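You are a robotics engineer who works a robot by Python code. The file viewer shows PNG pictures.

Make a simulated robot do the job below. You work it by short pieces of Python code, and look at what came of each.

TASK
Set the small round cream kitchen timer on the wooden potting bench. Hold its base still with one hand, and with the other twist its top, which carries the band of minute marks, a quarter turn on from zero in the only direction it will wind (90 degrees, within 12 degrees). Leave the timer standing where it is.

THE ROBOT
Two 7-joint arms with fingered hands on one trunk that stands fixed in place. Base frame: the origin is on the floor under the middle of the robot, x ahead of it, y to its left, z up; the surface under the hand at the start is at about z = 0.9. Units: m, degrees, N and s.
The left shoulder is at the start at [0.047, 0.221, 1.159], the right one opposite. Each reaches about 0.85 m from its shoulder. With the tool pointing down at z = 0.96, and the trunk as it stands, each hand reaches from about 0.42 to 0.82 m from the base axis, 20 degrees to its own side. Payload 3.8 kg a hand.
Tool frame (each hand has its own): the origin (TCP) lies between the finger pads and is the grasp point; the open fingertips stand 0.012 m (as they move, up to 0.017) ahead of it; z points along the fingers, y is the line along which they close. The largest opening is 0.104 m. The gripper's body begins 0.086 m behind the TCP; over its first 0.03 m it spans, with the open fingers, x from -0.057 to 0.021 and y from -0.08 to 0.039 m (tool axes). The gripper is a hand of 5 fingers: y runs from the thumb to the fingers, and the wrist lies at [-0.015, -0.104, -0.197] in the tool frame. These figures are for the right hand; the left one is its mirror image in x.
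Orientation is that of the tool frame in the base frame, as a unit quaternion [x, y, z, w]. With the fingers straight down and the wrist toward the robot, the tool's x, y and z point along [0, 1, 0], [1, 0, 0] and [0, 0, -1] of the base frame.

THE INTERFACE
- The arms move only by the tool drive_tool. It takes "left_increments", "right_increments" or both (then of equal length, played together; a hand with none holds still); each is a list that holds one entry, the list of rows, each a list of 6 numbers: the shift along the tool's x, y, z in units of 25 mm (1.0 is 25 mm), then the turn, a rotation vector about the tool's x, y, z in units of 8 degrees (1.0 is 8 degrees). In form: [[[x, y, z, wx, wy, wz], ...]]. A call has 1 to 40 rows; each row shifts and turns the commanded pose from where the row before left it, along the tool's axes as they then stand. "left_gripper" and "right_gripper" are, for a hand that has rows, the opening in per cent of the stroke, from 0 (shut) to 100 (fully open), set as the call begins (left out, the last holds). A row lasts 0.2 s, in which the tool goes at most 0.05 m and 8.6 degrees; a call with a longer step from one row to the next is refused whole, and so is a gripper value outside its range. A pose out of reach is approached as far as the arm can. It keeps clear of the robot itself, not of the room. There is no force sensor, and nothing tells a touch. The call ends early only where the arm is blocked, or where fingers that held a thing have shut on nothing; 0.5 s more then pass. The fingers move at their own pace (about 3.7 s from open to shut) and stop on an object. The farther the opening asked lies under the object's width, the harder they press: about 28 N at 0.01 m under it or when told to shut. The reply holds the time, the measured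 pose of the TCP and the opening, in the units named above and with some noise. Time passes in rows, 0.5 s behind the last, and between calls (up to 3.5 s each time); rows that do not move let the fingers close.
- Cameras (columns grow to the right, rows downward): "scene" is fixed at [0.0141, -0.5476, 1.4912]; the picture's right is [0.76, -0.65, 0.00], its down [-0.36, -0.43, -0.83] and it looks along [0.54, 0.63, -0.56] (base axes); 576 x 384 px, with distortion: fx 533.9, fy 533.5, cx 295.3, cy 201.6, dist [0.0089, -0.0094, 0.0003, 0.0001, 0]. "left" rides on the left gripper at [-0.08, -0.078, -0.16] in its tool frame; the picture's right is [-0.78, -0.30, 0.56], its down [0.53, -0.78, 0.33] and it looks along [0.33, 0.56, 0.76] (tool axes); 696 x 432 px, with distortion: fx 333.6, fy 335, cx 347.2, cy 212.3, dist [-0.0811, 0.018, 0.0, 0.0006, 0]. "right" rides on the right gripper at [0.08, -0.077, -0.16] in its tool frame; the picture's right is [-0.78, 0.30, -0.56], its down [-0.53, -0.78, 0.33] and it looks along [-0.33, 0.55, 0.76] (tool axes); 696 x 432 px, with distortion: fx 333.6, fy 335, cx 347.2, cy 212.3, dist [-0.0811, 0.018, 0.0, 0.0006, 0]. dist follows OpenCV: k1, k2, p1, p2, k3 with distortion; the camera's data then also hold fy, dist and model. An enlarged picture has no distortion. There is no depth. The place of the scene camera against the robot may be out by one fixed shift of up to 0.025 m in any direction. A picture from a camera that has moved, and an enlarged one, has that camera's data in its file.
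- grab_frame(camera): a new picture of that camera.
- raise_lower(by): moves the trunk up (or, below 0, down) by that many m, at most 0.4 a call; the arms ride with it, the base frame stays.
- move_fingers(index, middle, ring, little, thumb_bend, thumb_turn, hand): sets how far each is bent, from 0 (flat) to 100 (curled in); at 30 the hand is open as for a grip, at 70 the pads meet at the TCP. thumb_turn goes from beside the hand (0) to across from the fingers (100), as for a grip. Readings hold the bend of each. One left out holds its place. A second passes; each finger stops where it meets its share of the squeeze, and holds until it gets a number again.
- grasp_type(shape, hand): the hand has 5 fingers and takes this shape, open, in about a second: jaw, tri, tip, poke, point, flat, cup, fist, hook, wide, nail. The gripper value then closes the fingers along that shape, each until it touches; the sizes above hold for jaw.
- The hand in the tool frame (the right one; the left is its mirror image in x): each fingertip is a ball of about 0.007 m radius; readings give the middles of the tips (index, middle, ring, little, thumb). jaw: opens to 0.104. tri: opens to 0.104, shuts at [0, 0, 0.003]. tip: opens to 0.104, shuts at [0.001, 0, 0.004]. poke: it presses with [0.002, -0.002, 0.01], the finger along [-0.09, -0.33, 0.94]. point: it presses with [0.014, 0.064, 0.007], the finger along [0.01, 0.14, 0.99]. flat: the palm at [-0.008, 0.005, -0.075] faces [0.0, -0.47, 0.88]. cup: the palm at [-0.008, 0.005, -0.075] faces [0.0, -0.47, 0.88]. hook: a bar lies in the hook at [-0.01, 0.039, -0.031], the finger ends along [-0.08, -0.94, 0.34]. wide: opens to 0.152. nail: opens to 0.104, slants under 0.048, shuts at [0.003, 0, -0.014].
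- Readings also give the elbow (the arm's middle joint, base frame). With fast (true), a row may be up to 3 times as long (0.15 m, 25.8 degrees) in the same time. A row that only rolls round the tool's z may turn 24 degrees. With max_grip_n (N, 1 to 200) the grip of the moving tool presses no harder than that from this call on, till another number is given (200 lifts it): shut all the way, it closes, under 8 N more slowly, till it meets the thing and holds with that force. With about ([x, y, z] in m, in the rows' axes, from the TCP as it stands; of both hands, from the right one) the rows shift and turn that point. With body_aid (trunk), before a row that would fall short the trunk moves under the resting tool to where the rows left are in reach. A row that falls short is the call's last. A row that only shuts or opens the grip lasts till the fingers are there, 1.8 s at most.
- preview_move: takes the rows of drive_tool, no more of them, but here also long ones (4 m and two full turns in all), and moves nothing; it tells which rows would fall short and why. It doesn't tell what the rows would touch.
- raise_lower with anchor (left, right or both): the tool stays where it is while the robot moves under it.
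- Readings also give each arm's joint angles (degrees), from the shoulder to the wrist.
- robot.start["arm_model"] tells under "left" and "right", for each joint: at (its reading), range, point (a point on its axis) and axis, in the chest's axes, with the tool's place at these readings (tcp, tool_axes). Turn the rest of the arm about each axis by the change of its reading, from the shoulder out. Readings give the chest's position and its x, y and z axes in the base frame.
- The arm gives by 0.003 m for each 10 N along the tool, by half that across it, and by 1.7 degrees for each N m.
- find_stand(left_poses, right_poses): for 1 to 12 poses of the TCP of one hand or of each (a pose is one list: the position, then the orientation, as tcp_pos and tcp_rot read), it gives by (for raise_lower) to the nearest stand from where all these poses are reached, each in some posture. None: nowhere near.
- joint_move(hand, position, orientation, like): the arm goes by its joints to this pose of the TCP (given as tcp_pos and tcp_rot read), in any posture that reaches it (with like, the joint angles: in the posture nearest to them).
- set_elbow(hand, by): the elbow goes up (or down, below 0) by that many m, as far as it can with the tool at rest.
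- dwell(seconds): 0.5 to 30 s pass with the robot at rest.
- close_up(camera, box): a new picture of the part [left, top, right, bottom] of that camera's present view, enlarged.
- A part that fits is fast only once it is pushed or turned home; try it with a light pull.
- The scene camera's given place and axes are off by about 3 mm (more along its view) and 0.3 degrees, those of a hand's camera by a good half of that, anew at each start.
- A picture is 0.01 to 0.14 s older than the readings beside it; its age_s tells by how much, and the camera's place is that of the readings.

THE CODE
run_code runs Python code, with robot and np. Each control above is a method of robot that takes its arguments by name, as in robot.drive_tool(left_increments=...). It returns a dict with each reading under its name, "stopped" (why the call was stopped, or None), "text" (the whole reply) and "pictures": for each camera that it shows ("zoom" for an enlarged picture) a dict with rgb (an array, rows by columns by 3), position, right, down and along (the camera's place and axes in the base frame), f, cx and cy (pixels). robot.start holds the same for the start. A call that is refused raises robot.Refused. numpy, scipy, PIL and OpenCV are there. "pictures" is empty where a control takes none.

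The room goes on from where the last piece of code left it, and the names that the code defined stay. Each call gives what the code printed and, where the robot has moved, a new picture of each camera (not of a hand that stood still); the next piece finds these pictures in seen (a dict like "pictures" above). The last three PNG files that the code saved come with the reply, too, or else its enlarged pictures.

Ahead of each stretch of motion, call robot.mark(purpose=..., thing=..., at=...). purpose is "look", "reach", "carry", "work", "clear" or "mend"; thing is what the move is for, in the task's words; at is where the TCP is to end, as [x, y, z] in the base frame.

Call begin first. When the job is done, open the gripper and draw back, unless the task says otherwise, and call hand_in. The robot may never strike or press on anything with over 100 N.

Request:
begin()

```text
The code runs in /workdir/runs/start0.
t: 0.0
left_tcp_pos: [0.5178, 0.0083, 1.1824]
left_tcp_rot: [0.707, 0.708, 0.0, 0.0]
left_finger_gap: 0.1038
left_shape: jaw
left_bend: [30.0, 30.0, 30.0, 30.0, 30.0, 97.0]
left_fingertips: [[-0.0057, 0.0576, 0.0027], [0.0114, 0.0592, 0.0043], [0.0282, 0.0604, 0.0001], [0.0428, 0.0568, -0.0185], [-0.0004, -0.059, 0.0023]]
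left_joint angles: [95.7, 13.0, -49.8, 92.7, 49.5, -115.2, 56.5]
left_elbow: [0.3375, 0.2627, 1.1707]
right_tcp_pos: [0.3831, -0.376, 1.2]
right_tcp_rot: [0.707, 0.708, -0.001, 0.0]
right_finger_gap: 0.1039
right_shape: jaw
right_bend: [30.0, 30.0, 30.0, 30.0, 30.0, 97.0]
right_fingertips: [[0.0056, 0.058, 0.0029], [-0.0103, 0.059, 0.0043], [-0.0274, 0.0595, 0.0005], [-0.0439, 0.0567, -0.0192], [0.0002, -0.0589, 0.0027]]
right_joint angles: [55.1, 76.2, 5.0, 117.5, 85.0, -110.4, 27.3]
right_elbow: [0.1169, -0.5044, 1.135]
trunk travel left (down, up): [-0.237, 0.22]
chest position: [0.0061, -0.0007, 1.1643]
chest axes: [[0.9918, -0.0002, -0.1277], [0.0002, 1.0, 0.0001], [0.1277, -0.0001, 0.9918]]
at 0 s; pictures: scene, right, left
```

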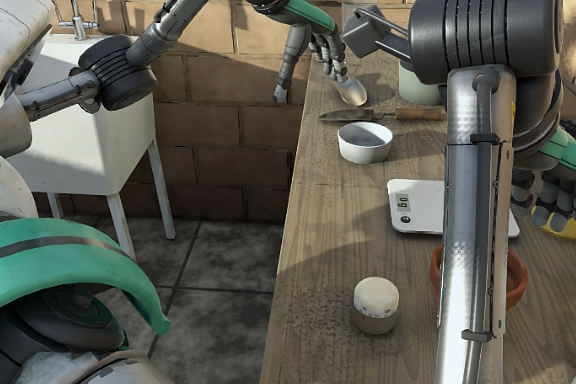

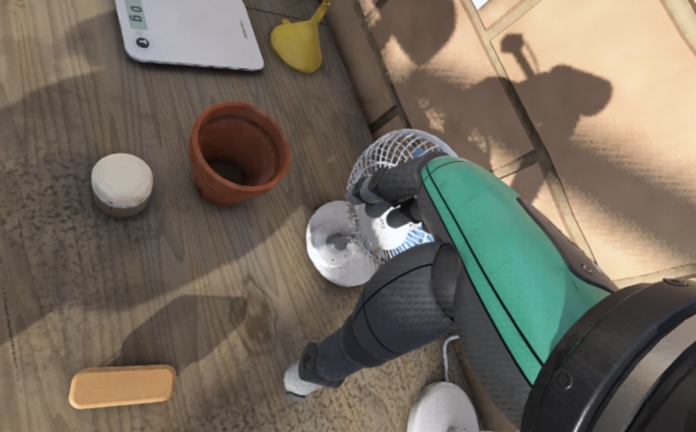

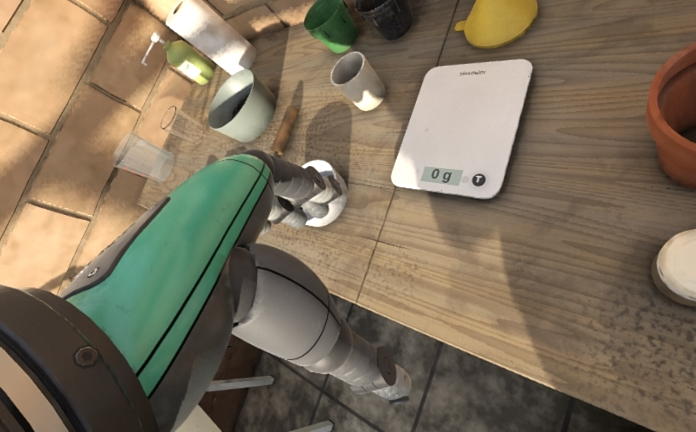

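```python
print(robot.start.keys())
for k,v in robot.start['pictures'].items():
    print(k,{a:b for a,b in v.items() if a!='rgb'})
print(robot.start['arm_model'])
z1=robot.close_up(camera='scene',box=[330,260,426,350])
z2=robot.close_up(camera='right',box=[72,140,172,230])
z3=robot.close_up(camera='left',box=[600,215,696,320])
for z in (z1,z2,z3):
    print(z['text'])
    print({a:(b if a!='rgb' else b.shape) for a,b in z['pictures']['zoom'].items()})
```

```text
dict_keys(['stopped', 'text', 't', 'left_tcp_pos', 'left_tcp_rot', 'left_finger_gap', 'left_shape', 'left_bend', 'left_fingertips', 'left_joint angles', 'left_elbow', 'right_tcp_pos', 'right_tcp_rot', 'right_finger_gap', 'right_shape', 'right_bend', 'right_fingertips', 'right_joint angles', 'right_elbow', 'trunk travel left (down, up)', 'chest position', 'chest axes', 'pictures', 'arm_model'])
scene {'position': array([ 0.0141, -0.5476,  1.4912]), 'right': array([ 0.7619, -0.6477,  0.    ]), 'down': array([-0.3646, -0.4289, -0.8265]), 'along': array([ 0.5353,  0.6297, -0.5629]), 'f': 533.9, 'cx': 295.3, 'cy': 201.6, 'fy': 533.5, 'dist': array([ 0.0089, -0.0094,  0.0003,  0.0001,  0.    ]), 'model': 'radial', 'age_s': 0.107}
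right {'position': array([ 0.3053, -0.2959,  1.3606]), 'right': array([ 0.295, -0.777,  0.556]), 'down': array([-0.7779, -0.5333, -0.3324]), 'along': array([ 0.5548, -0.3345, -0.7618]), 'f': 333.6, 'cx': 347.2, 'cy': 212.3, 'fy': 335.0, 'dist': array([-0.0811,  0.018 ,  0.    ,  0.0006,  0.    ]), 'model': 'radial', 'age_s': 0.026}
left {'position': array([ 0.4409, -0.0715,  1.3428]), 'right': array([-0.2968, -0.776 , -0.5566]), 'down': array([-0.7764,  0.5354, -0.3323]), 'along': array([ 0.5559,  0.3335, -0.7614]), 'f': 333.6, 'cx': 347.2, 'cy': 212.3, 'fy': 335.0, 'dist': array([-0.0811,  0.018 ,  0.    ,  0.0006,  0.    ]), 'model': 'radial', 'age_s': 0.02}
{'left': {'at': [95.71, 13.04, -49.82, 92.73, 49.46, -115.17, 56.45], 'range': [[-66.0, 170.0], [-23.0, 147.0], [-147.0, 147.0], [2.0, 144.0], [-164.0, 164.0], [-115.0, 115.0], [-172.0, 172.0]], 'point': [[0.0397, 0.1522, 0.0002], [0.0397, 0.2212, 0.0002], [0.1246, 0.241, 0.0087], [0.3259, 0.2651, 0.0481], [0.3611, 0.1915, 0.1205], [0.3747, 0.0233, 0.2663], [0.4131, 0.0233, 0.227]], 'axis': [[0.0, -1.0, 0.0001], [-0.0997, 0.0001, 0.995], [-0.9694, -0.2256, -0.0971], [0.221, -0.6286, -0.7457], [-0.0608, 0.7542, -0.6538], [-0.5961, -0.5528, -0.5823], [-0.6987, 0.0, 0.7154]], 'slides': [False, False, False, False, False, False, False], 'tcp': [0.5034, 0.0083, 0.084], 'tool_axes': [[-0.0002, 1.0, -0.0001], [0.9918, 0.0002, 0.1275], [0.1275, -0.0001, -0.9918]]}, 'right': {'at': [55.14, 76.24, 5.03, 117.54, 84.97, -110.41, 27.34], 'range': [[-66.0, 170.0], [-23.0, 147.0], [-147.0, 147.0], [2.0, 144.0], [-164.0, 164.0], [-115.0, 115.0], [-172.0, 172.0]], 'point': [[0.0397, -0.152, 0.0002], [0.0397, -0.221, 0.0003], [0.0568, -0.3061, -0.0116], [0.1114, -0.5052, -0.0138], [0.1604, -0.4858, 0.0817], [0.239, -0.3898, 0.267],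 [0.2774, -0.3898, 0.2277]], 'axis': [[0.0, -1.0, 0.0001], [-0.5714, -0.0001, -0.8207], [0.1952, -0.9713, -0.1358], [-0.8442, -0.2368, 0.4808], [0.3524, 0.4306, 0.8309], [0.3282, -0.8883, 0.3212], [0.6985, -0.0006, -0.7156]], 'slides': [False, False, False, False, False, False, False], 'tcp': [0.3677, -0.3749, 0.0847], 'tool_axes': [[0.0005, 1.0, -0.0004], [0.9919, -0.0005, 0.1272], [0.1272, -0.0004, -0.9919]]}}
4.27 times; it has an f, cx and cy of its own
{'position': array([ 0.0141, -0.5476,  1.4912]), 'right': array([ 0.7619, -0.6477,  0.    ]), 'down': array([-0.3646, -0.4289, -0.8265]), 'along': array([ 0.5353,  0.6297, -0.5629]), 'f': 2277.5, 'cx': -64.7, 'cy': -249.1, 'age_s': 0.107, 'rgb': (384, 576, 3)}
4.58 times; it has an f, cx and cy of its own
{'position': array([ 0.3053, -0.2959,  1.3606]), 'right': array([ 0.295, -0.777,  0.556]), 'down': array([-0.7779, -0.5333, -0.3324]), 'along': array([ 0.5548, -0.3345, -0.7618]), 'f': 1526.5, 'cx': 1425.0, 'cy': 348.8, 'age_s': 0.026, 'rgb': (434, 696, 3)}
3.83 times; it has an f, cx and cy of its own
{'position': array([ 0.4409, -0.0715,  1.3428]), 'right': array([-0.2968, -0.776 , -0.5566]), 'down': array([-0.7764,  0.5354, -0.3323]), 'along': array([ 0.5559,  0.3335, -0.7614]), 'f': 1276.9, 'cx': -792.4, 'cy': -10.7, 'age_s': 0.02, 'rgb': (434, 696, 3)}
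at 0 s; pictures: 002_zoom.png, 003_zoom.png, 004_zoom.png
```

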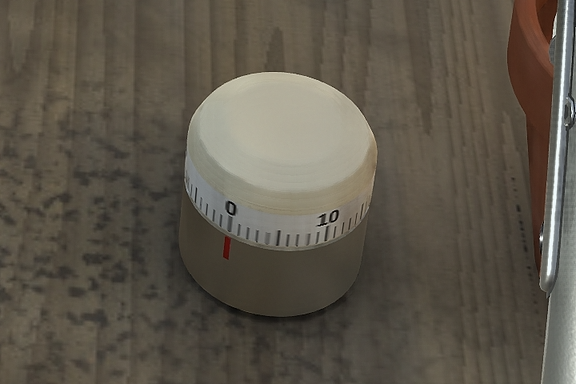

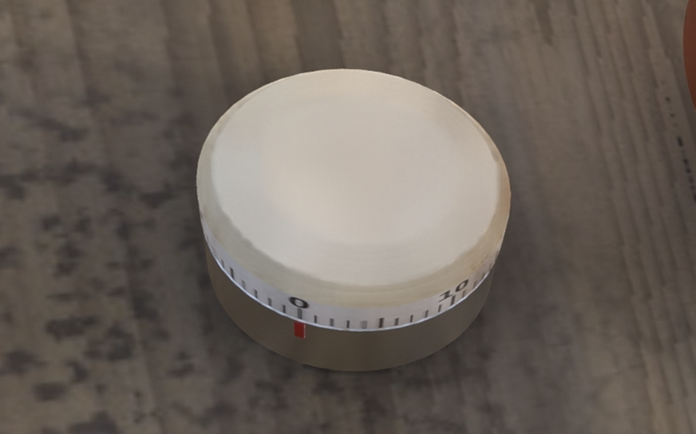

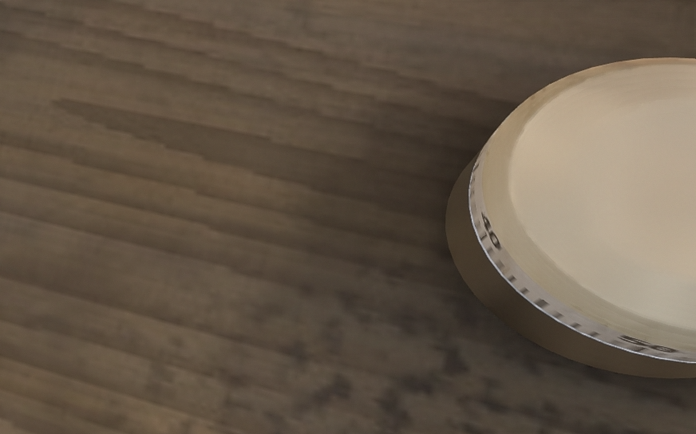

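```python
import cv2
from scipy.spatial.transform import Rotation as Rot
from scipy.optimize import least_squares
from PIL import Image
def ray(c,u,v):
    if 'dist' in c and c.get('dist') is not None:
        K=np.array([[c['f'],0,c['cx']],[0,c.get('fy',c['f']),c['cy']],[0,0,1]])
        x,y=cv2.undistortPoints(np.array([[[u,v]]],float),K,np.array(c['dist']))[0,0]
    else:
        x=(u-c['cx'])/c['f'];y=(v-c['cy'])/c['f']
    d=x*np.array(c['right'])+y*np.array(c['down'])+np.array(c['along'])
    return np.array(c['position']),d/np.linalg.norm(d)
def proj(c,P):
    P=np.atleast_2d(P)-np.array(c['position'])
    X=P@np.array(c['right']);Y=P@np.array(c['down']);Z=P@np.array(c['along'])
    x=X/Z;y=Y/Z
    if 'dist' in c and c.get('dist') is not None:
        k1,k2,p1,p2,k3=c['dist'];r2=x*x+y*y;s=1+k1*r2+k2*r2*r2
        x,y=x*s+2*p1*x*y+p2*(r2+2*x*x),y*s+p1*(r2+2*y*y)+2*p2*x*y
    return np.stack([c['f']*x+c['cx'],c.get('fy',c['f'])*y+c['cy']],1)
def tri(*rs):
    A=np.zeros((3,3));b=np.zeros(3)
    for o,d in rs:
        M=np.eye(3)-np.outer(d,d);A+=M;b+=M@o
    p=np.linalg.solve(A,b)
    return p,[np.linalg.norm(np.cross(p-o,d)) for o,d in rs]
def onz(c,u,v,z):
    o,d=ray(c,u,v);return o+d*(z-o[2])/d[2]
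S=z1['pictures']['zoom'];Rr=z2['pictures']['zoom'];L=z3['pictures']['zoom']
print('red top',tri(ray(S,228,237),ray(Rr,299,323)))
print('red bot',tri(ray(S,226,259),ray(Rr,300,337)))
print('0',tri(ray(S,231,208),ray(Rr,299,303)))
print('10',tri(ray(S,328,218),ray(Rr,454,291)))
print('top c',tri(ray(S,283,125),ray(Rr,353,172)))
P0=robot.start['pictures']
for n,im in (('S',S),('R',Rr),('L',L)):
    Image.fromarray(im['rgb']).resize((im['rgb'].shape[1]*2,im['rgb'].shape[0]*2),Image.LANCZOS).save(n+'.png')
```

```text
red top (array([ 0.43320486, -0.20491983,  0.93375157]), [np.float64(0.00046506855169875944), np.float64(0.00046506855169892636)])
red bot (array([ 0.43346712, -0.20486743,  0.9231314 ]), [np.float64(0.0005075581004889003), np.float64(0.0005075581004888742)])
0 (array([ 0.43323659, -0.2049415 ,  0.94720231]), [np.float64(0.0004924942539294173), np.float64(0.0004924942539294606)])
10 (array([ 0.45380098, -0.2283416 ,  0.94728756]), [np.float64(0.00017853447648121779), np.float64(0.00017853447648119136)])
top c (array([ 0.46236912, -0.19838772,  0.96160541]), [np.float64(0.0003634365099549259), np.float64(0.0003634365099549305)])
at 0 s; pictures: S.png, R.png, L.png
```

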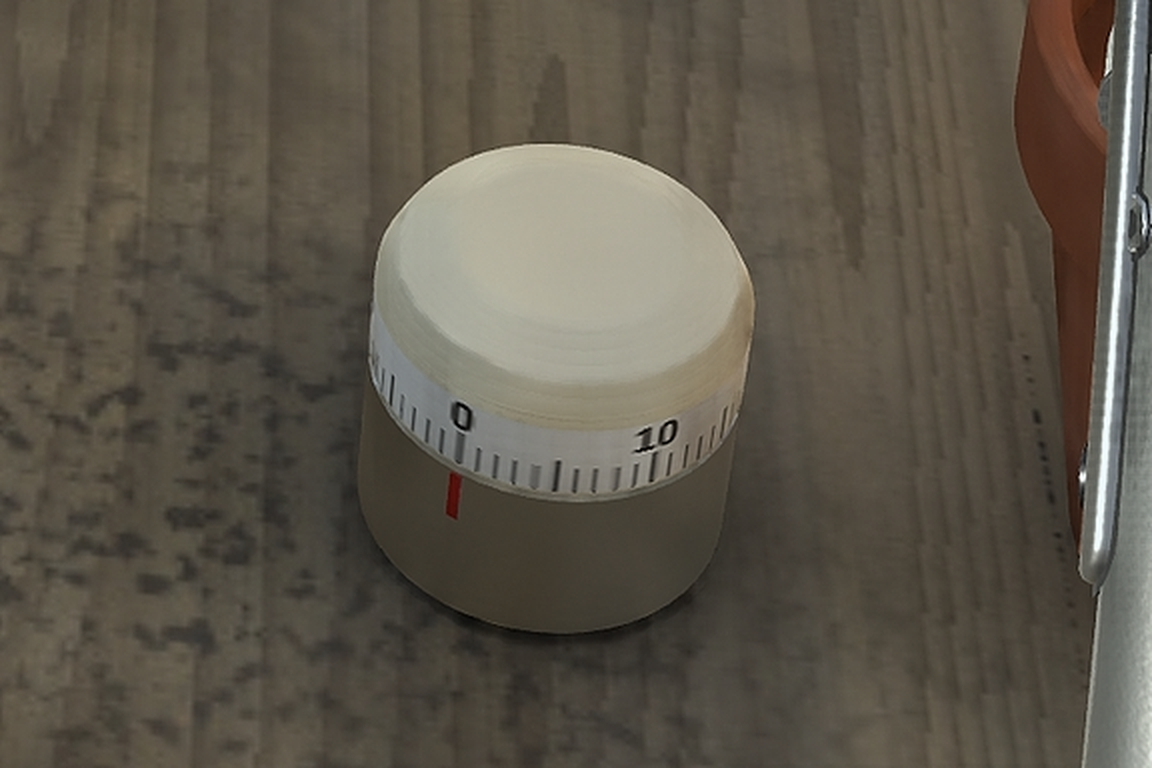

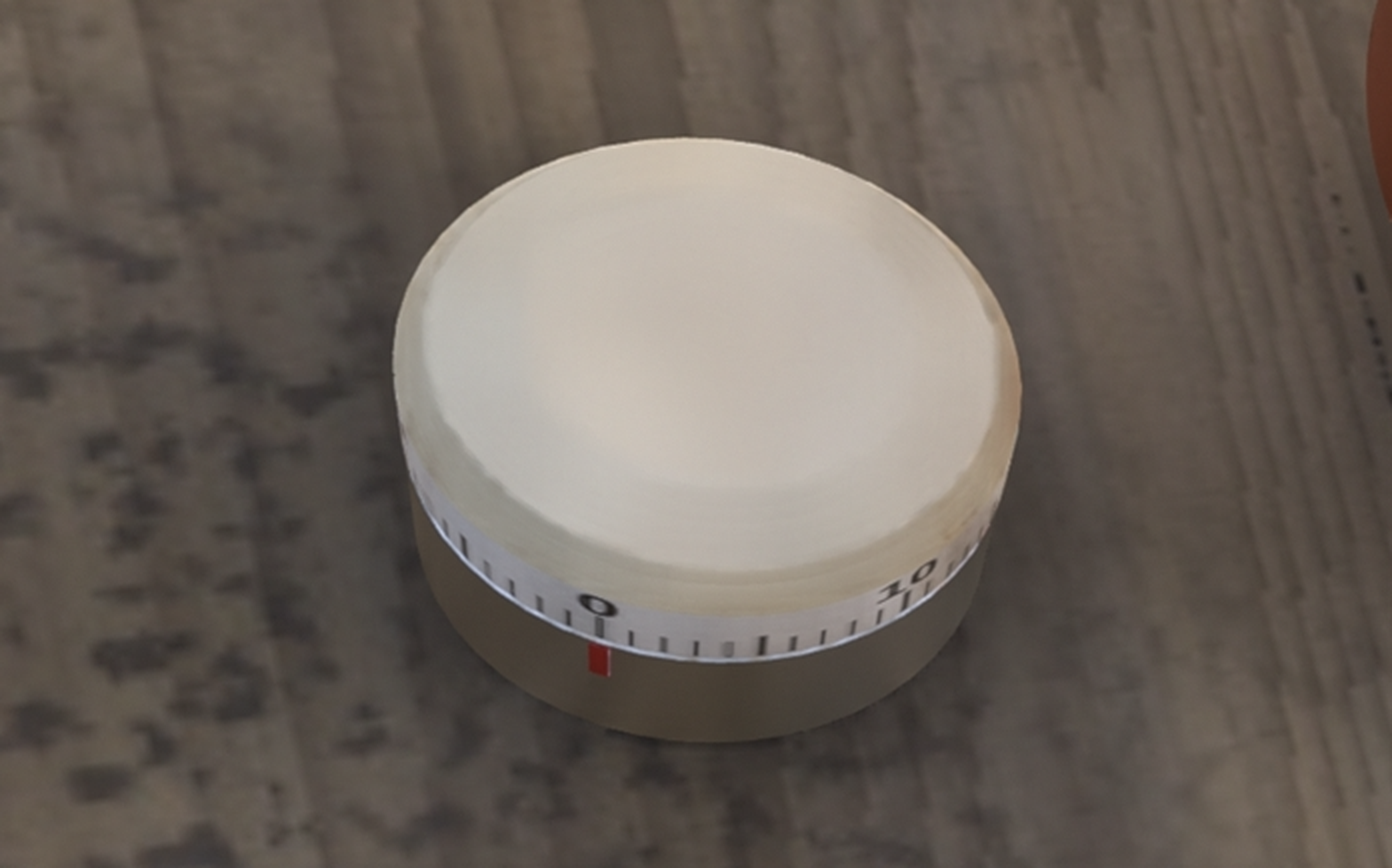

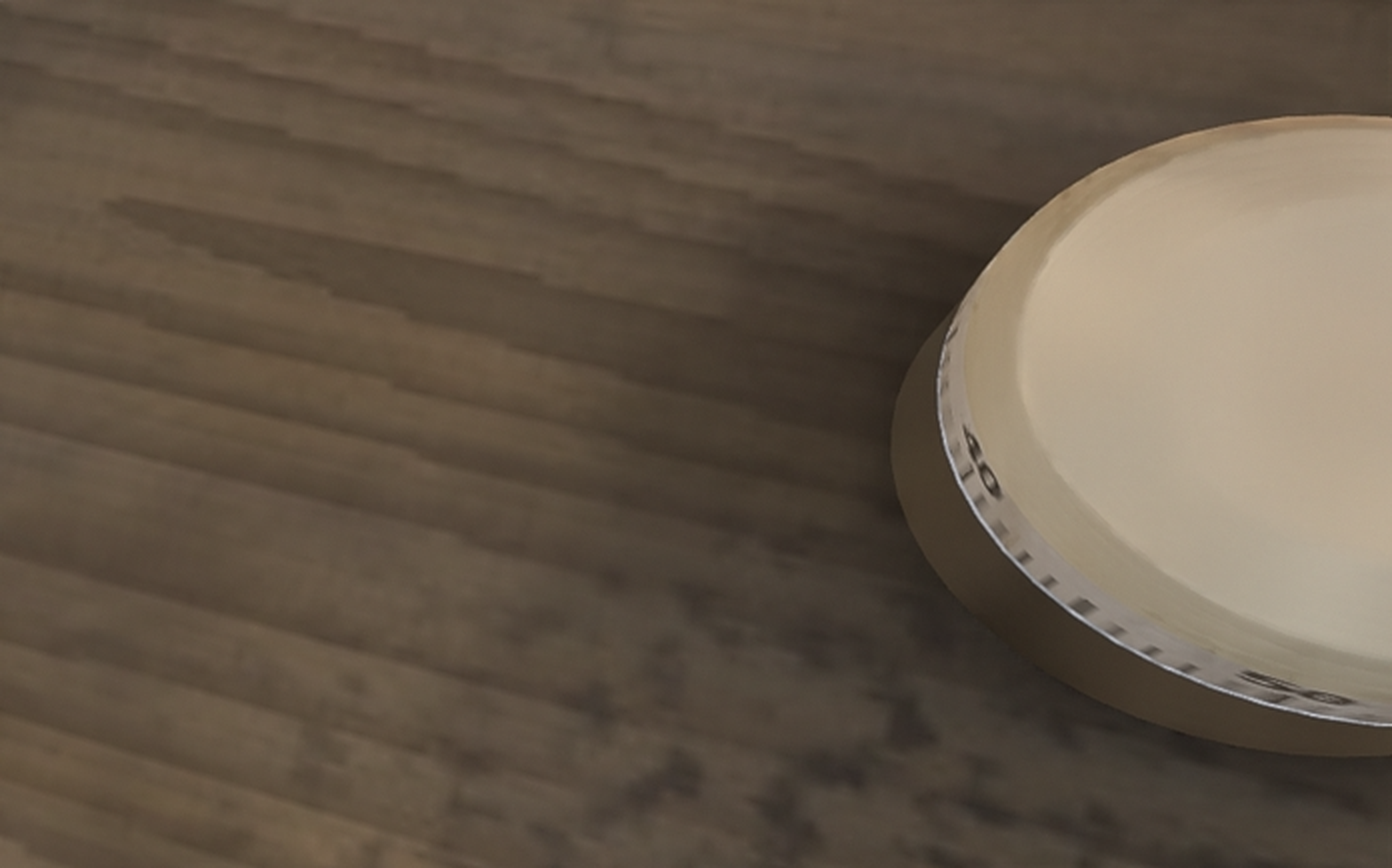

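```python
seamS=np.array([(371,375),(385,408),(420,446),(460,472),(510,492),(560,500),(610,500),(660,488),(700,466),(730,438)])/2
botS=np.array([(361,505),(380,548),(420,590),(480,621),(560,633),(620,626),(680,595),(715,550)])/2
seamR=np.array([(415,490),(445,541),(490,586),(540,618),(600,643),(660,657),(720,661),(800,655),(870,634),(930,600),(975,555)])/2
botR=np.array([(420,565),(450,628),(500,680),(560,714),(630,736),(710,742),(790,734),(860,708),(920,667),(965,612)])/2
seamL=np.array([(945,340),(937,400),(950,470),(985,527),(1040,590),(1100,632),(1170,671),(1250,703),(1320,720),(1385,727)])/2
botL=np.array([(905,370),(891,440),(903,510),(945,585),(1010,648),(1090,695),(1180,732),(1270,752),(1350,757)])/2
th=np.linspace(0,2*np.pi,1440)
def circ(x,y,z,r): return np.stack([x+r*np.cos(th),y+r*np.sin(th),np.full_like(th,z)],1)
def dist(c,C,pts):
    q=proj(c,C);return np.min(np.linalg.norm(q[None]-pts[:,None],axis=2),1)
def res(p):
    x,y,zs,zb,r,rb=p[:6];S2=dict(S);S2['position']=S['position']+p[6:9]
    a=circ(x,y,zs,r);b=circ(x,y,zb,rb)
    return np.concatenate([dist(S2,a,seamS),dist(S2,b,botS),dist(Rr,a,seamR),dist(Rr,b,botR),dist(L,a,seamL),dist(L,b,botL),p[6:9]/0.02])
f=least_squares(res,[.463,-.198,.934,.9,.031,.031,0,0,0],diff_step=None,x_scale=0.001)
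print(f.x.round(4),np.abs(f.fun).max())
# neighbours
s0,r0,l0=P0['scene'],P0['right'],P0['left']
print('scale T',tri(ray(r0,142,42),ray(l0,479,180)),tri(ray(s0,405.5,219.5),ray(l0,479,180)))
for n,(u,v) in dict(a=(391,186),b=(497,200),c=(534,60),d=(430,66)).items(): print('scale',n,onz(l0,u,v,0.915).round(3))
for (u,v) in [(190,150),(240,101),(291,150),(243,192)]: print('pot rim',onz(r0,u,v,0.99).round(3))
for (u,v) in [(70,390),(175,383)]: print('brush',onz(r0,u,v,0.94).round(3))
for (u,v) in [(260,383),(288,200),(310,60)]: print('edge',onz(s0,u,v,0.9).round(3))
for (u,v) in [(356,303),(640,425)]: print('edge',onz(l0,u,v,0.9).round(3))
print('bowl',onz(s0,365,135,0.95).round(3),'fan base',onz(r0,340,243,0.91).round(3))
for n,im in P0.items():
    Image.fromarray(im['rgb']).resize((im['rgb'].shape[1]*2,im['rgb'].shape[0]*2),Image.LANCZOS).save(n+'.png')
```

```text
[ 0.463  -0.1991  0.9375  0.906   0.0312  0.0309  0.0067  0.005  -0.0063] 3.5032947746111196
scale T (array([ 0.66857198, -0.08452502,  0.9206378 ]), [np.float64(0.0001024472478248729), np.float64(0.00010244724782503341)]) (array([ 0.66726769, -0.08462783,  0.92365239]), [np.float64(0.00044271789157390707), np.float64(0.00044271789157380607)])
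scale a [0.747 0.029 0.915]
scale b [ 0.633 -0.089  0.915]
scale c [ 0.787 -0.243  0.915]
scale d [ 0.91  -0.129  0.915]
pot rim [ 0.52  -0.242  0.99 ]
pot rim [ 0.627 -0.251  0.99 ]
pot rim [ 0.609 -0.344  0.99 ]
pot rim [ 0.511 -0.319  0.99 ]
brush [ 0.261 -0.28   0.94 ]
brush [ 0.299 -0.364  0.94 ]
edge [ 0.267 -0.178  0.9  ]
edge [0.569 0.127 0.9  ]
edge [1.138 0.701 0.9  ]
edge [0.613 0.163 0.9  ]
edge [ 0.365 -0.082  0.9  ]
bowl [0.815 0.157 0.95 ] fan base [ 0.573 -0.501  0.91 ]
at 0 s; pictures: scene.png, right.png, left.png
```

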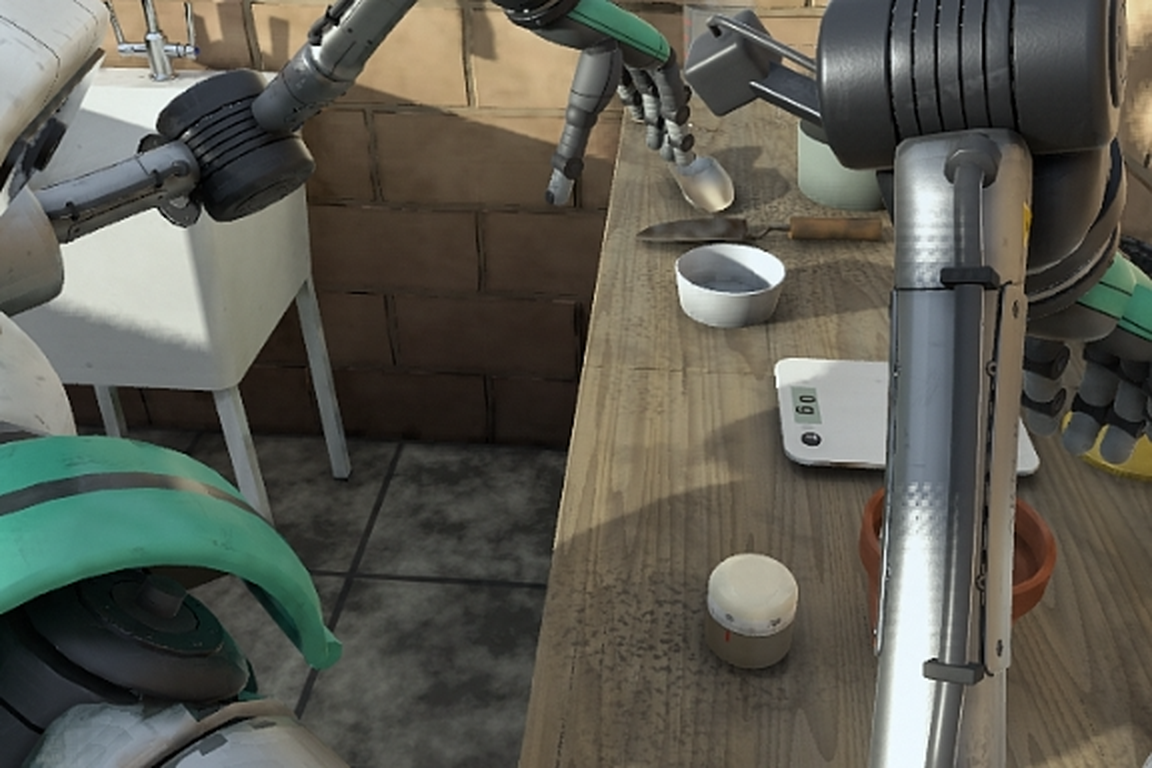

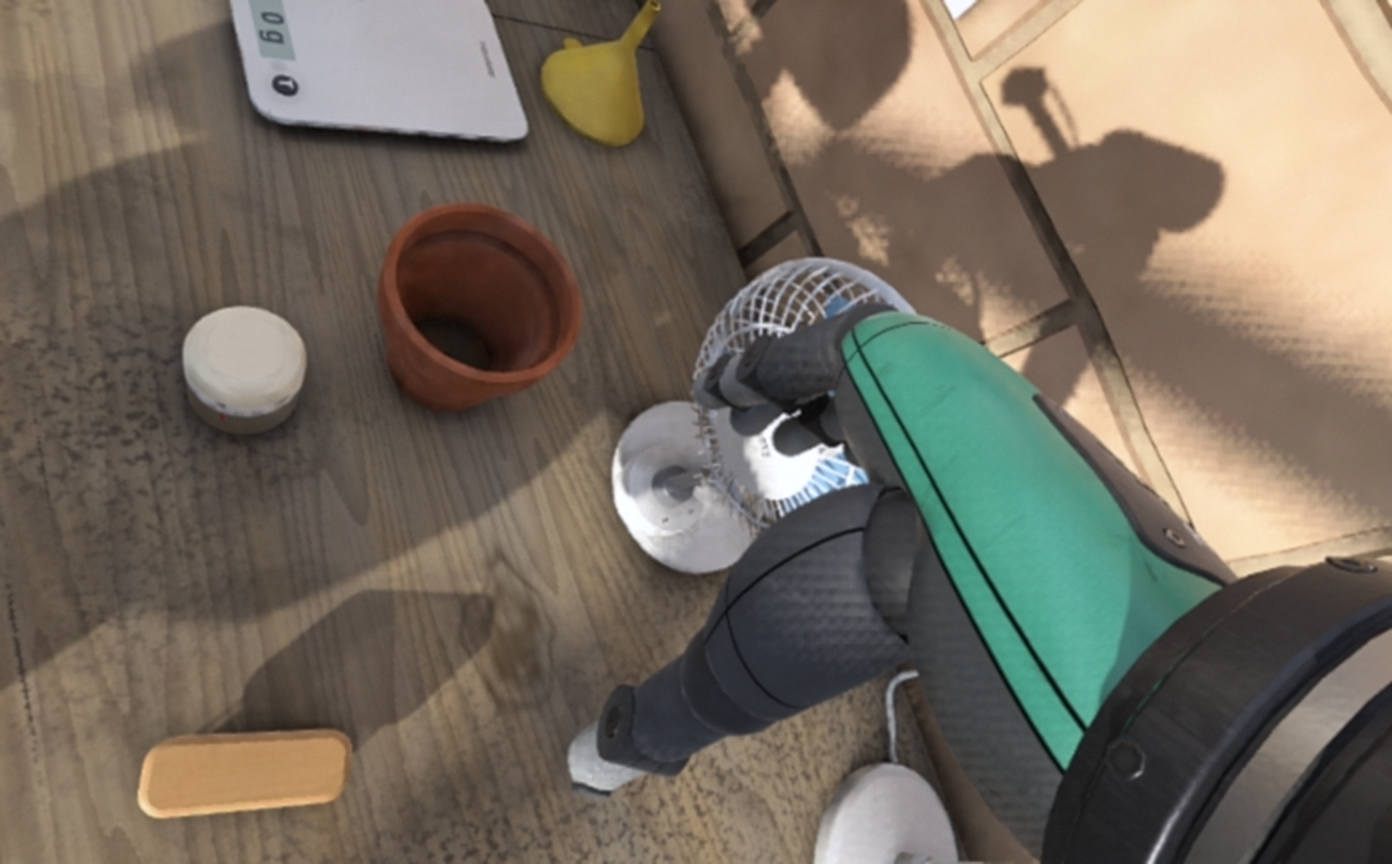

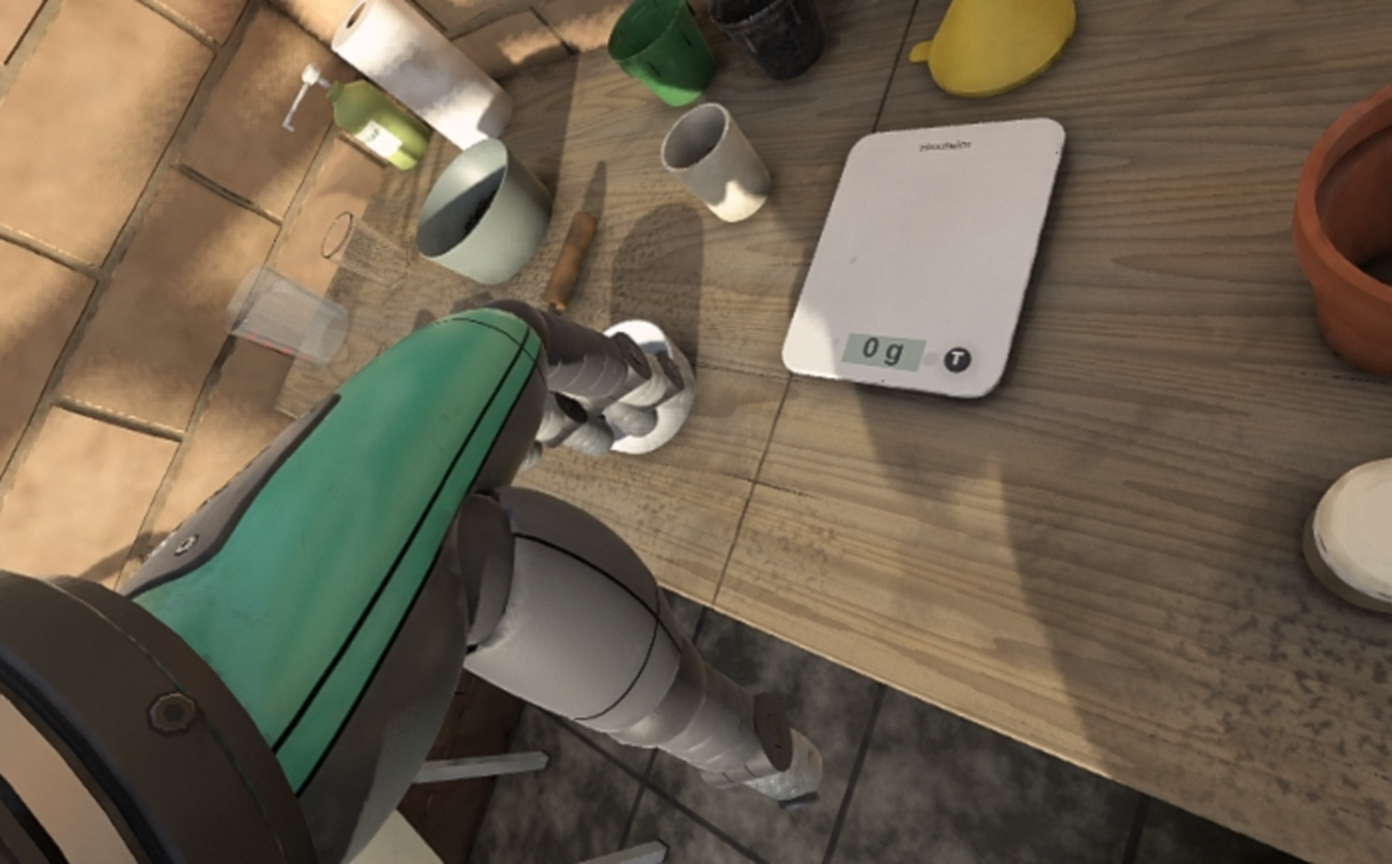

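```python
h1=robot.close_up(camera='scene',box=[235,0,395,110])['pictures']['zoom']
h2=robot.close_up(camera='right',box=[170,90,310,215])['pictures']['zoom']
h3=robot.close_up(camera='scene',box=[400,100,576,330])['pictures']['zoom']
def sv(n,im,k=2):
    a=im['rgb'] if isinstance(im,dict) else im
    Image.fromarray(a).resize((int(a.shape[1]*k),int(a.shape[0]*k)),Image.LANCZOS).save(n+'.png')
sv('h1',h1);sv('h2',h2);sv('h3',h3)
def sres(c,pts,x,y,z,r):
    return np.array([np.linalg.norm(onz(c,u,v,z)[:2]-[x,y])-r for u,v in pts])*1000
def res(p):
    x,y,zs,zb,r,rb=p[:6];S2=dict(S);S2['position']=S['position']+p[6:9]
    L2=dict(L);L2['position']=L['position']+p[9:12];R2=dict(Rr);R2['position']=Rr['position']+p[12:15]
    return np.concatenate([sres(S2,seamS,x,y,zs,r),sres(S2,botS,x,y,zb,rb),sres(R2,seamR,x,y,zs,r),sres(R2,botR,x,y,zb,rb),sres(L2,seamL,x,y,zs,r),sres(L2,botL,x,y,zb,rb),p[6:9]/0.012*.3,p[9:]/0.002*.3])
f=least_squares(res,[.463,-.198,.934,.9,.031,.031]+[0]*9,x_scale=0.001)
print(f.x.round(4),np.abs(f.fun).max())
```

```text
[ 4.630e-01 -1.991e-01  9.374e-01  9.057e-01  3.130e-02  3.090e-02
  5.800e-03  4.200e-03 -5.400e-03  3.000e-04 -2.000e-04 -3.000e-04
 -4.000e-04  0.000e+00  4.000e-04] 0.4319164828518046
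at 0 s; pictures: h1.png, h2.png, h3.png
```

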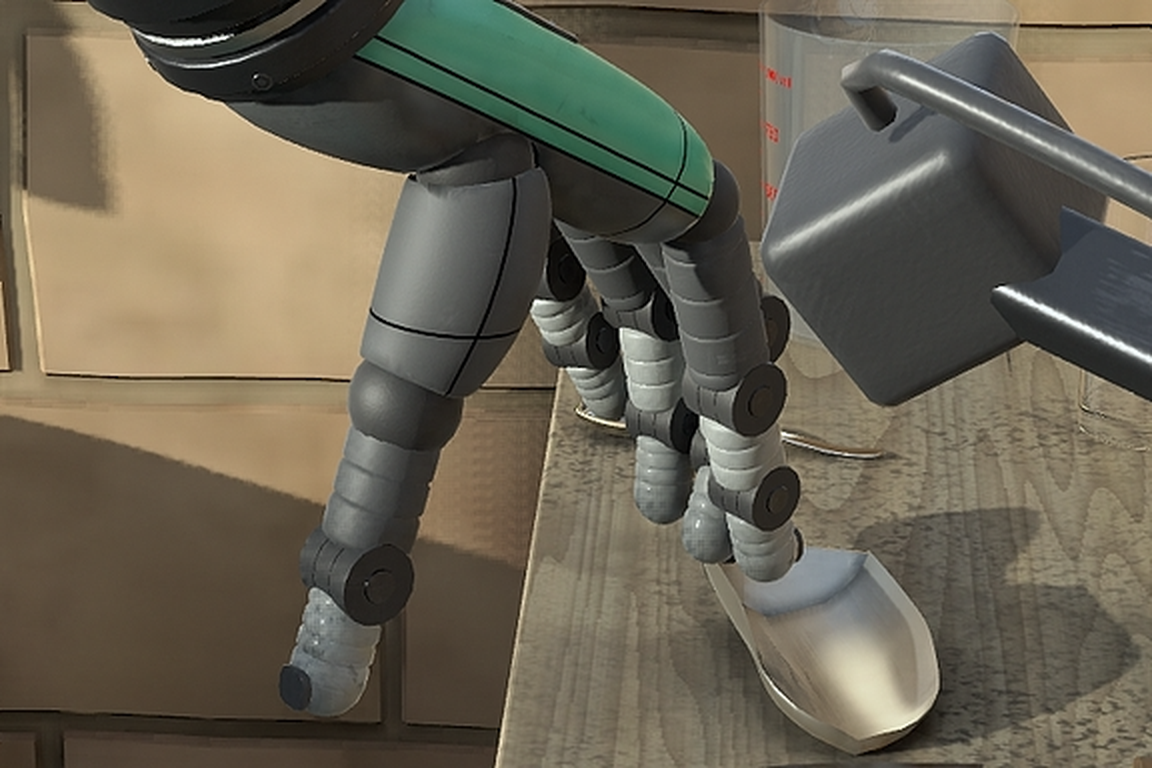

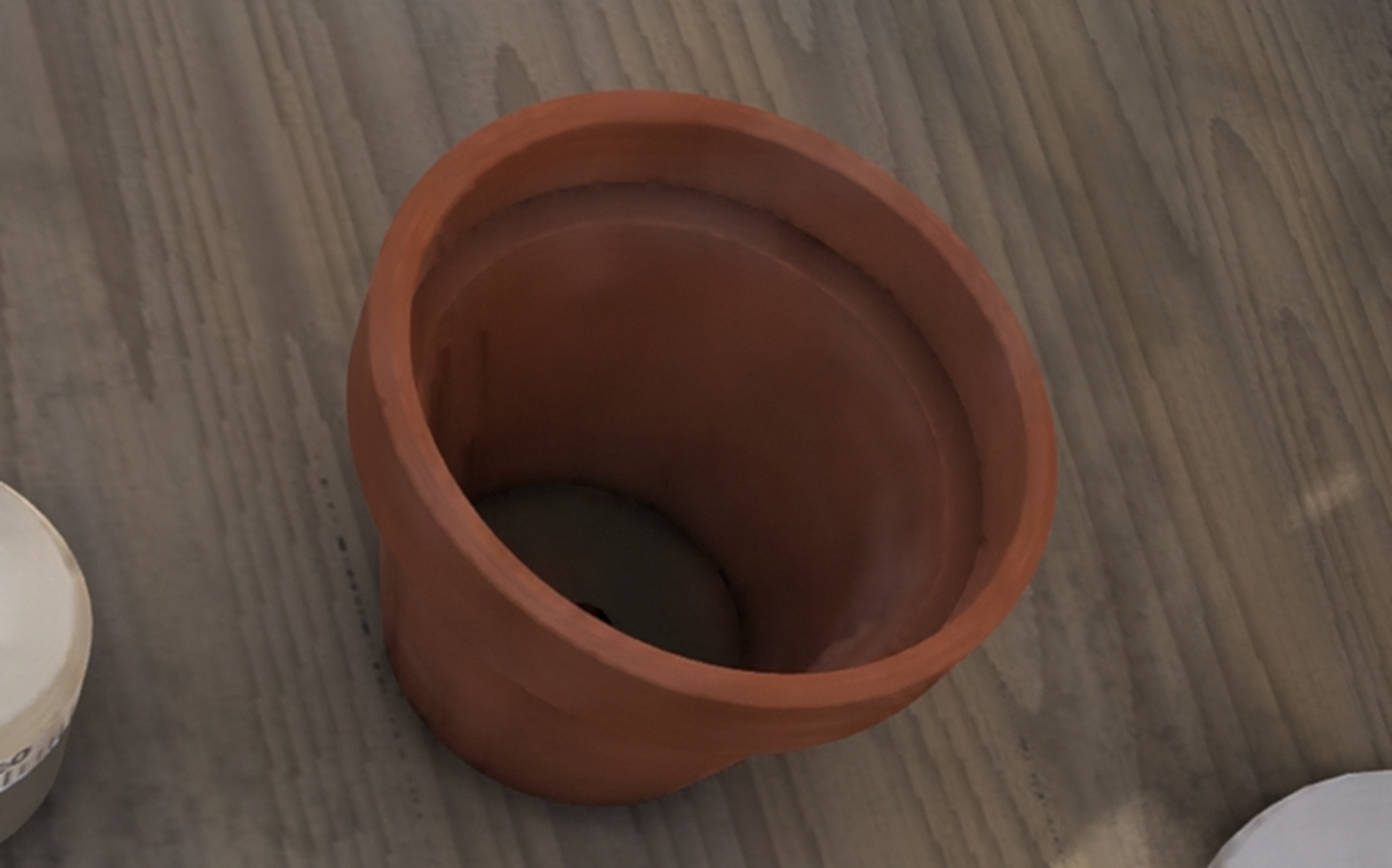

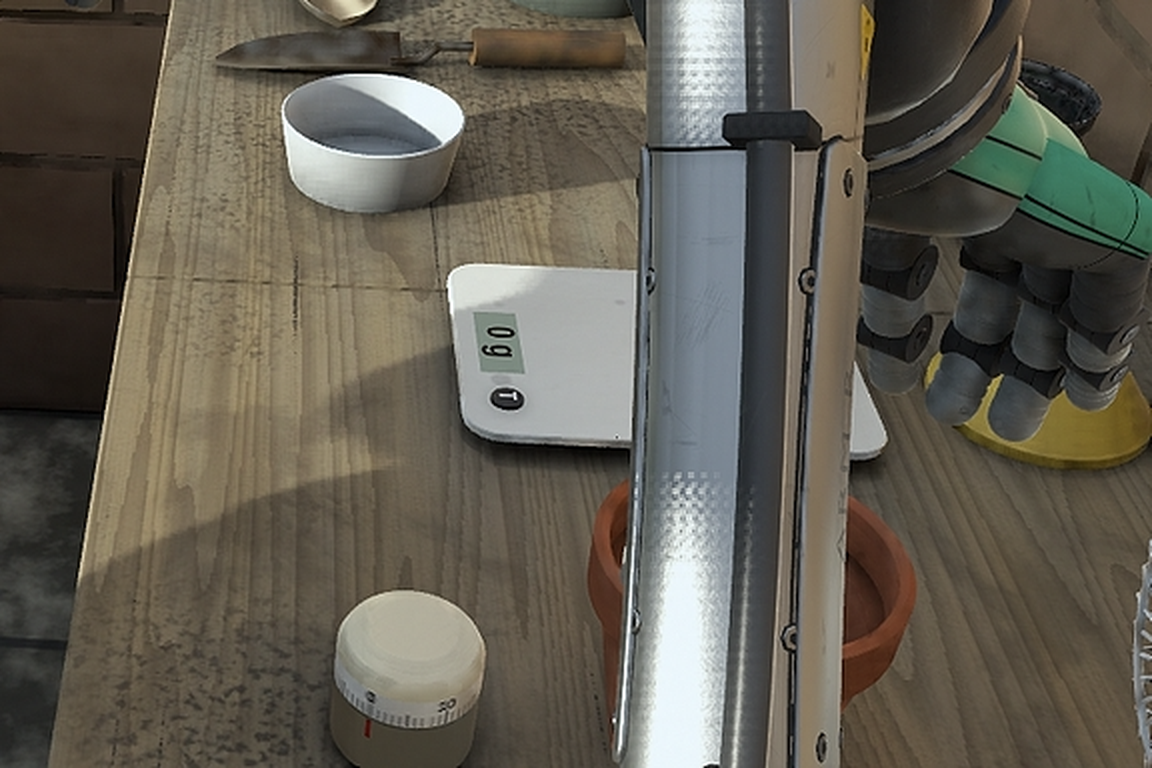

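```python
st=robot.start
def pose(r,h): return np.array(r[h+'_tcp_pos'],float),Rot.from_quat(r[h+'_tcp_rot']).as_matrix()
pL,RL=pose(st,'left');pR,RR=pose(st,'right')
tips=np.array(st['left_fingertips'])
for sh in ([0,0,0],f.x[6:9]):
    c=dict(h1);c['position']=h1['position']+sh
    print((proj(c,pL+tips@RL.T)*2).round())
obs=np.array([(765,550),(712,535),(662,497),(605,400),(325,678)])/2
def r2(sh):
    c=dict(h1);c['position']=h1['position']+sh
    return np.r_[(proj(c,pL+tips@RL.T)-obs).ravel(),(sh-f.x[6:9])/0.01]
g=least_squares(r2,[0,0,0]);print(g.x,g.fun.round(1))
c=dict(h1);c['position']=h1['position']+g.x
def ontool(c,u,v,x,p=pL,R=RL):
    o,d=ray(c,u,v);o=R.T@(o-p);d=R.T@d;return o+d*(x-o[0])/d[0]
for n,(u,v,x) in dict(tt=(325,678,0),tip=(358,575,0),tmcp=(407,405,0),tcmc=(480,170,0),it=(765,550,-.006),idip=(752,492,-.008),ipip=(735,398,-.009),imcp=(700,205,-.012),rt=(662,497,.028),rdip=(662,425,.028),rpip=(640,310,.028),lt=(605,400,.043),ldip=(578,340,.044),lpip=(550,270,.045)).items():
    print(n,ontool(c,u/2,v/2,x).round(4))
# triangulate with left cam
for n,a,b in [('thumb tip',(325,678),(785,768)),('thumb IP',(358,575),(755,738)),('thumb mcp',(407,405),(645,690)),('cmc',(480,170),(470,570)),('imcp',(700,205),(500,345)),('ipip',(735,398),(620,368))]:
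    p,e=tri(ray(c,a[0]/2,a[1]/2),ray(l0,b[0]/2,b[1]/2));print(n,(RL.T@(p-pL)).round(4),np.round(e,4))
rimR=np.array([(368,330),(385,240),(440,160),(520,110),(640,90),(760,112),(880,175),(980,270),(1040,380),(1055,470),(1030,580),(960,660),(860,702),(760,707),(640,680),(520,610),(430,510),(385,420)])/2
botP=np.array([(390,660),(430,730),(500,783),(590,804),(660,797)])/2
rimS=np.array([(593,530),(605,500),(622,483),(600,565),(620,595),(860,503),(895,535),(915,580),(900,620),(860,648)])/2
rimL=np.array([(1294,215),(1305,165),(1340,118),(1380,90),(1310,255),(1350,295)])/2
c3=dict(h3);c3['position']=h3['position']+f.x[6:9]
def r3(p):
    x,y,z,r,rb=p
    return np.r_[sres(h2,rimR,x,y,z,r),sres(h2,botP,x,y,.905,rb),sres(c3,rimS,x,y,z,r),sres(l0,rimL,x,y,z,r)]
g3=least_squares(r3,[.567,-.29,1.0,.06,.04]);print(g3.x,np.abs(g3.fun).max())
```

```text
[[762. 577.]
 [713. 560.]
 [666. 520.]
 [612. 426.]
 [336. 708.]]
[[757. 566.]
 [708. 549.]
 [661. 508.]
 [607. 414.]
 [327. 697.]]
[ 0.00835645  0.00744017 -0.01028107] [-2.3  0.6 -0.7 -0.4  0.4 -1.7  1.8 -0.9  0.8  2.2  0.3  0.3 -0.5]
tt [ 0.     -0.0591  0.0015]
tip [ 0.     -0.0502 -0.018 ]
tmcp [ 0.     -0.0373 -0.0496]
tcmc [ 0.     -0.0187 -0.0916]
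it [-0.006   0.0587  0.0026]
idip [-0.008   0.0518 -0.0127]
ipip [-0.009   0.0444 -0.035 ]
imcp [-0.012   0.029  -0.0785]
rt [0.028  0.06   0.0007]
rdip [ 0.028   0.0592 -0.0159]
rpip [ 0.028   0.0515 -0.043 ]
lt [ 0.043   0.0559 -0.0183]
ldip [ 0.044   0.0483 -0.0331]
lpip [ 0.045   0.0407 -0.0497]
thumb tip [ 0.0007 -0.0593  0.0014] [0.0006 0.0006]
thumb IP [-0.0051 -0.0542 -0.0205] [0.0002 0.0002]
thumb mcp [-0.004  -0.0423 -0.0522] [0.0014 0.0014]
cmc [-0.0085 -0.0273 -0.0953] [0.001 0.001]
imcp [-0.0037  0.0365 -0.075 ] [0.0005 0.0005]
ipip [-0.01    0.0441 -0.0356] [0.0006 0.0006]
[ 0.55628412 -0.28917296  1.01224353  0.06161871  0.040303  ] 3.1604723809121467
at 0 s; pictures: none, as the robot has not moved
```

```python
AM=st['arm_model']
chest_p=np.array(st['chest position']);chest_R=np.array(st['chest axes']).T
def fk(h,q,cp=None,cR=None):
    cp=chest_p if cp is None else cp;cR=chest_R if cR is None else cR
    m=AM[h];R=np.eye(3);t=np.zeros(3);pts=[];axs=[]
    for i in range(7):
        a=np.array(m['axis'][i]);a/=np.linalg.norm(a);p=np.array(m['point'][i])
        pts.append(cp+cR@(R@p+t));axs.append(cR@R@a)
        Ri=Rot.from_rotvec(a*np.radians(q[i]-m['at'][i])).as_matrix()
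        t=R@(p-Ri@p)+t;R=R@Ri
    return cp+cR@(R@np.array(m['tcp'])+t),cR@R@np.array(m['tool_axes']).T,np.array(pts),np.array(axs)
for h in('left','right'):
    o=fk(h,st[h+'_joint angles']);print(o[0],o[1].round(2),o[2].round(3))
# left-hand coordinates
MCP=dict(i=(-.011,.031,-.078),m=(.011,.034,-.076),r=(.030,.028,-.080),l=(.047,.020,-.085))
OPEN=dict(i=[(-.009,.044,-.035),(-.008,.052,-.013),(-.006,.059,.003)],m=[(.011,.063,-.040),(.011,.064,-.012),(.011,.059,.004)],r=[(.029,.052,-.043),(.028,.059,-.016),(.028,.060,0)],l=[(.045,.041,-.050),(.044,.048,-.033),(.043,.057,-.019)])
def finger(n,state):
    m=np.array(MCP[n]);P=np.array(OPEN[n]);Ls=np.linalg.norm(np.diff(np.vstack([m,P]),axis=0),axis=1)
    if state=='open': return np.vstack([m,P])
    if state in('flat','curl'):
        an=np.radians([62,62,62] if state=='flat' else [-5,-85,-150]);out=[m]
        for l,a in zip(Ls,an): out.append(out[-1]+l*np.array([0,np.sin(a),np.cos(a)]))
        return np.array(out)
    dy=state-P[2,1]
    return np.vstack([m,P+np.array([[0,.3*dy,.002],[0,.7*dy,.002],[0,dy,.001]])])
def hand(h,states,ty):
    caps=[]
    for n,s in zip('imrl',states):
        F=finger(n,s)
        for k,r in enumerate((.0095,.0085,.0073)): caps.append((F[k],F[k+1],r,n+str(k)))
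    d=ty+.059
    T=np.array([(-.003,-.022,-.093),(-.002,-.040+.3*d,-.050),(-.001,-.052+.65*d,-.018),(0,ty,.003)])
    caps+=[(T[0],T[0]*.25+T[1]*.75,.017,'t0'),(T[1],T[1],.012,'tm'),(T[1],T[2],.0098,'t1'),(T[2],T[3],.008,'t2')]
    W=np.array([.015,-.104,-.197]);ax=np.array([0,.602,.7986]);B=W+ax*.1
    for n,x in zip('imrl',(-.004,.008,.022,.036)):
        caps.append((np.array([x,B[1],B[2]]),np.array(MCP[n]),.0135,'palm'))
        caps.append((np.array([x*.8+.003,B[1],B[2]]),np.array([x*.8+.003,-.02,-.105]),.02,'palm'))
    e1=np.array([1.,0,0]);e2=np.cross(ax,e1)
    for a in np.arange(8)*np.pi/4:
        o=(e1*np.cos(a)+e2*np.sin(a))*.031
        caps.append((W+ax*.04+o,W+ax*.078+o,.012,'flange'))
    caps.append((W,W,.055,'wrist'))
    C=np.array([-.08,-.078,-.16]);al=np.array([.33,.56,.76])
    caps.append((C-al*.014,C-al*.02,.024,'cam'));caps.append((C-al*.02,W+ax*.05,.012,'brk'))
    A=np.array([c[0] for c in caps]);Bb=np.array([c[1] for c in caps])
    if h=='right': A=A*[-1,1,1];Bb=Bb*[-1,1,1]
    pts=[];rs=[];ns=[]
    for a,b,c in zip(A,Bb,caps):
        k=int(np.linalg.norm(b-a)/.007)+1
        for s in np.linspace(0,1,k+1): pts.append(a+(b-a)*s);rs.append(c[2]);ns.append(c[3])
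    return np.array(pts),np.array(rs),np.array(ns)
def overlay(c,items,k=2):
    im=cv2.resize(c['rgb'],None,fx=k,fy=k,interpolation=cv2.INTER_CUBIC)
    for (H,p,R),col in zip(items,[(255,0,0),(0,0,255),(255,255,0)]):
        P=p+H[0]@R.T;Z=(P-c['position'])@c['along'];mask=np.zeros(im.shape[:2],np.uint8)
        for q,z,r in zip(proj(c,P),Z,H[1]):
            if z>.05 and abs(q).max()<3000: cv2.circle(mask,tuple(int(v) for v in q*k),int(r/z*c['f']*k),255,-1)
        cs,_=cv2.findContours(mask,cv2.RETR_LIST,cv2.CHAIN_APPROX_NONE);cv2.drawContours(im,cs,-1,col,1)
    return im
SH=np.array([.007,.0055,-.0075])
def fix(c): c=dict(c);c['position']=np.array(c['position'])+SH;return c
it=[(hand('left',['open']*4,-.059),pL,RL),(hand('right',['open']*4,-.059),pR,RR)]
sv('o1',overlay(fix(s0),it),1);sv('o2',overlay(fix(h1),it),1)
# timer profile
c=dict(S);c['position']=S['position']+f.x[6:9]
im=cv2.resize(S['rgb'],None,fx=2,fy=2,interpolation=cv2.INTER_CUBIC)
for z,r in [(.9057,.031),(.9374,.0313),(.955,.0313),(.960,.031),(.966,.026)]:
    for q in proj(c,circ(.463,-.1991,z,r))[::12]: cv2.circle(im,tuple(int(v) for v in q*2),1,(255,0,0),-1)
sv('o3',im,1)
```

```text
[0.5159104  0.00724799 1.18323565] [[-0.  1. -0.]
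 [ 1.  0. -0.]
 [-0. -0. -1.]] [[0.046 0.151 1.159]
 [0.046 0.22  1.159]
 [0.131 0.24  1.157]
 [0.336 0.264 1.17 ]
 [0.38  0.191 1.238]
 [0.412 0.022 1.381]
 [0.445 0.022 1.337]]
[ 0.38170369 -0.37555712  1.2008664 ] [[-0.  1. -0.]
 [ 1.  0.  0.]
 [ 0. -0. -1.]] [[ 0.045 -0.153  1.159]
 [ 0.045 -0.222  1.16 ]
 [ 0.061 -0.307  1.145]
 [ 0.115 -0.506  1.136]
 [ 0.176 -0.487  1.225]
 [ 0.278 -0.391  1.398]
 [ 0.311 -0.391  1.354]]
at 0 s; pictures: o1.png, o2.png, o3.png
```

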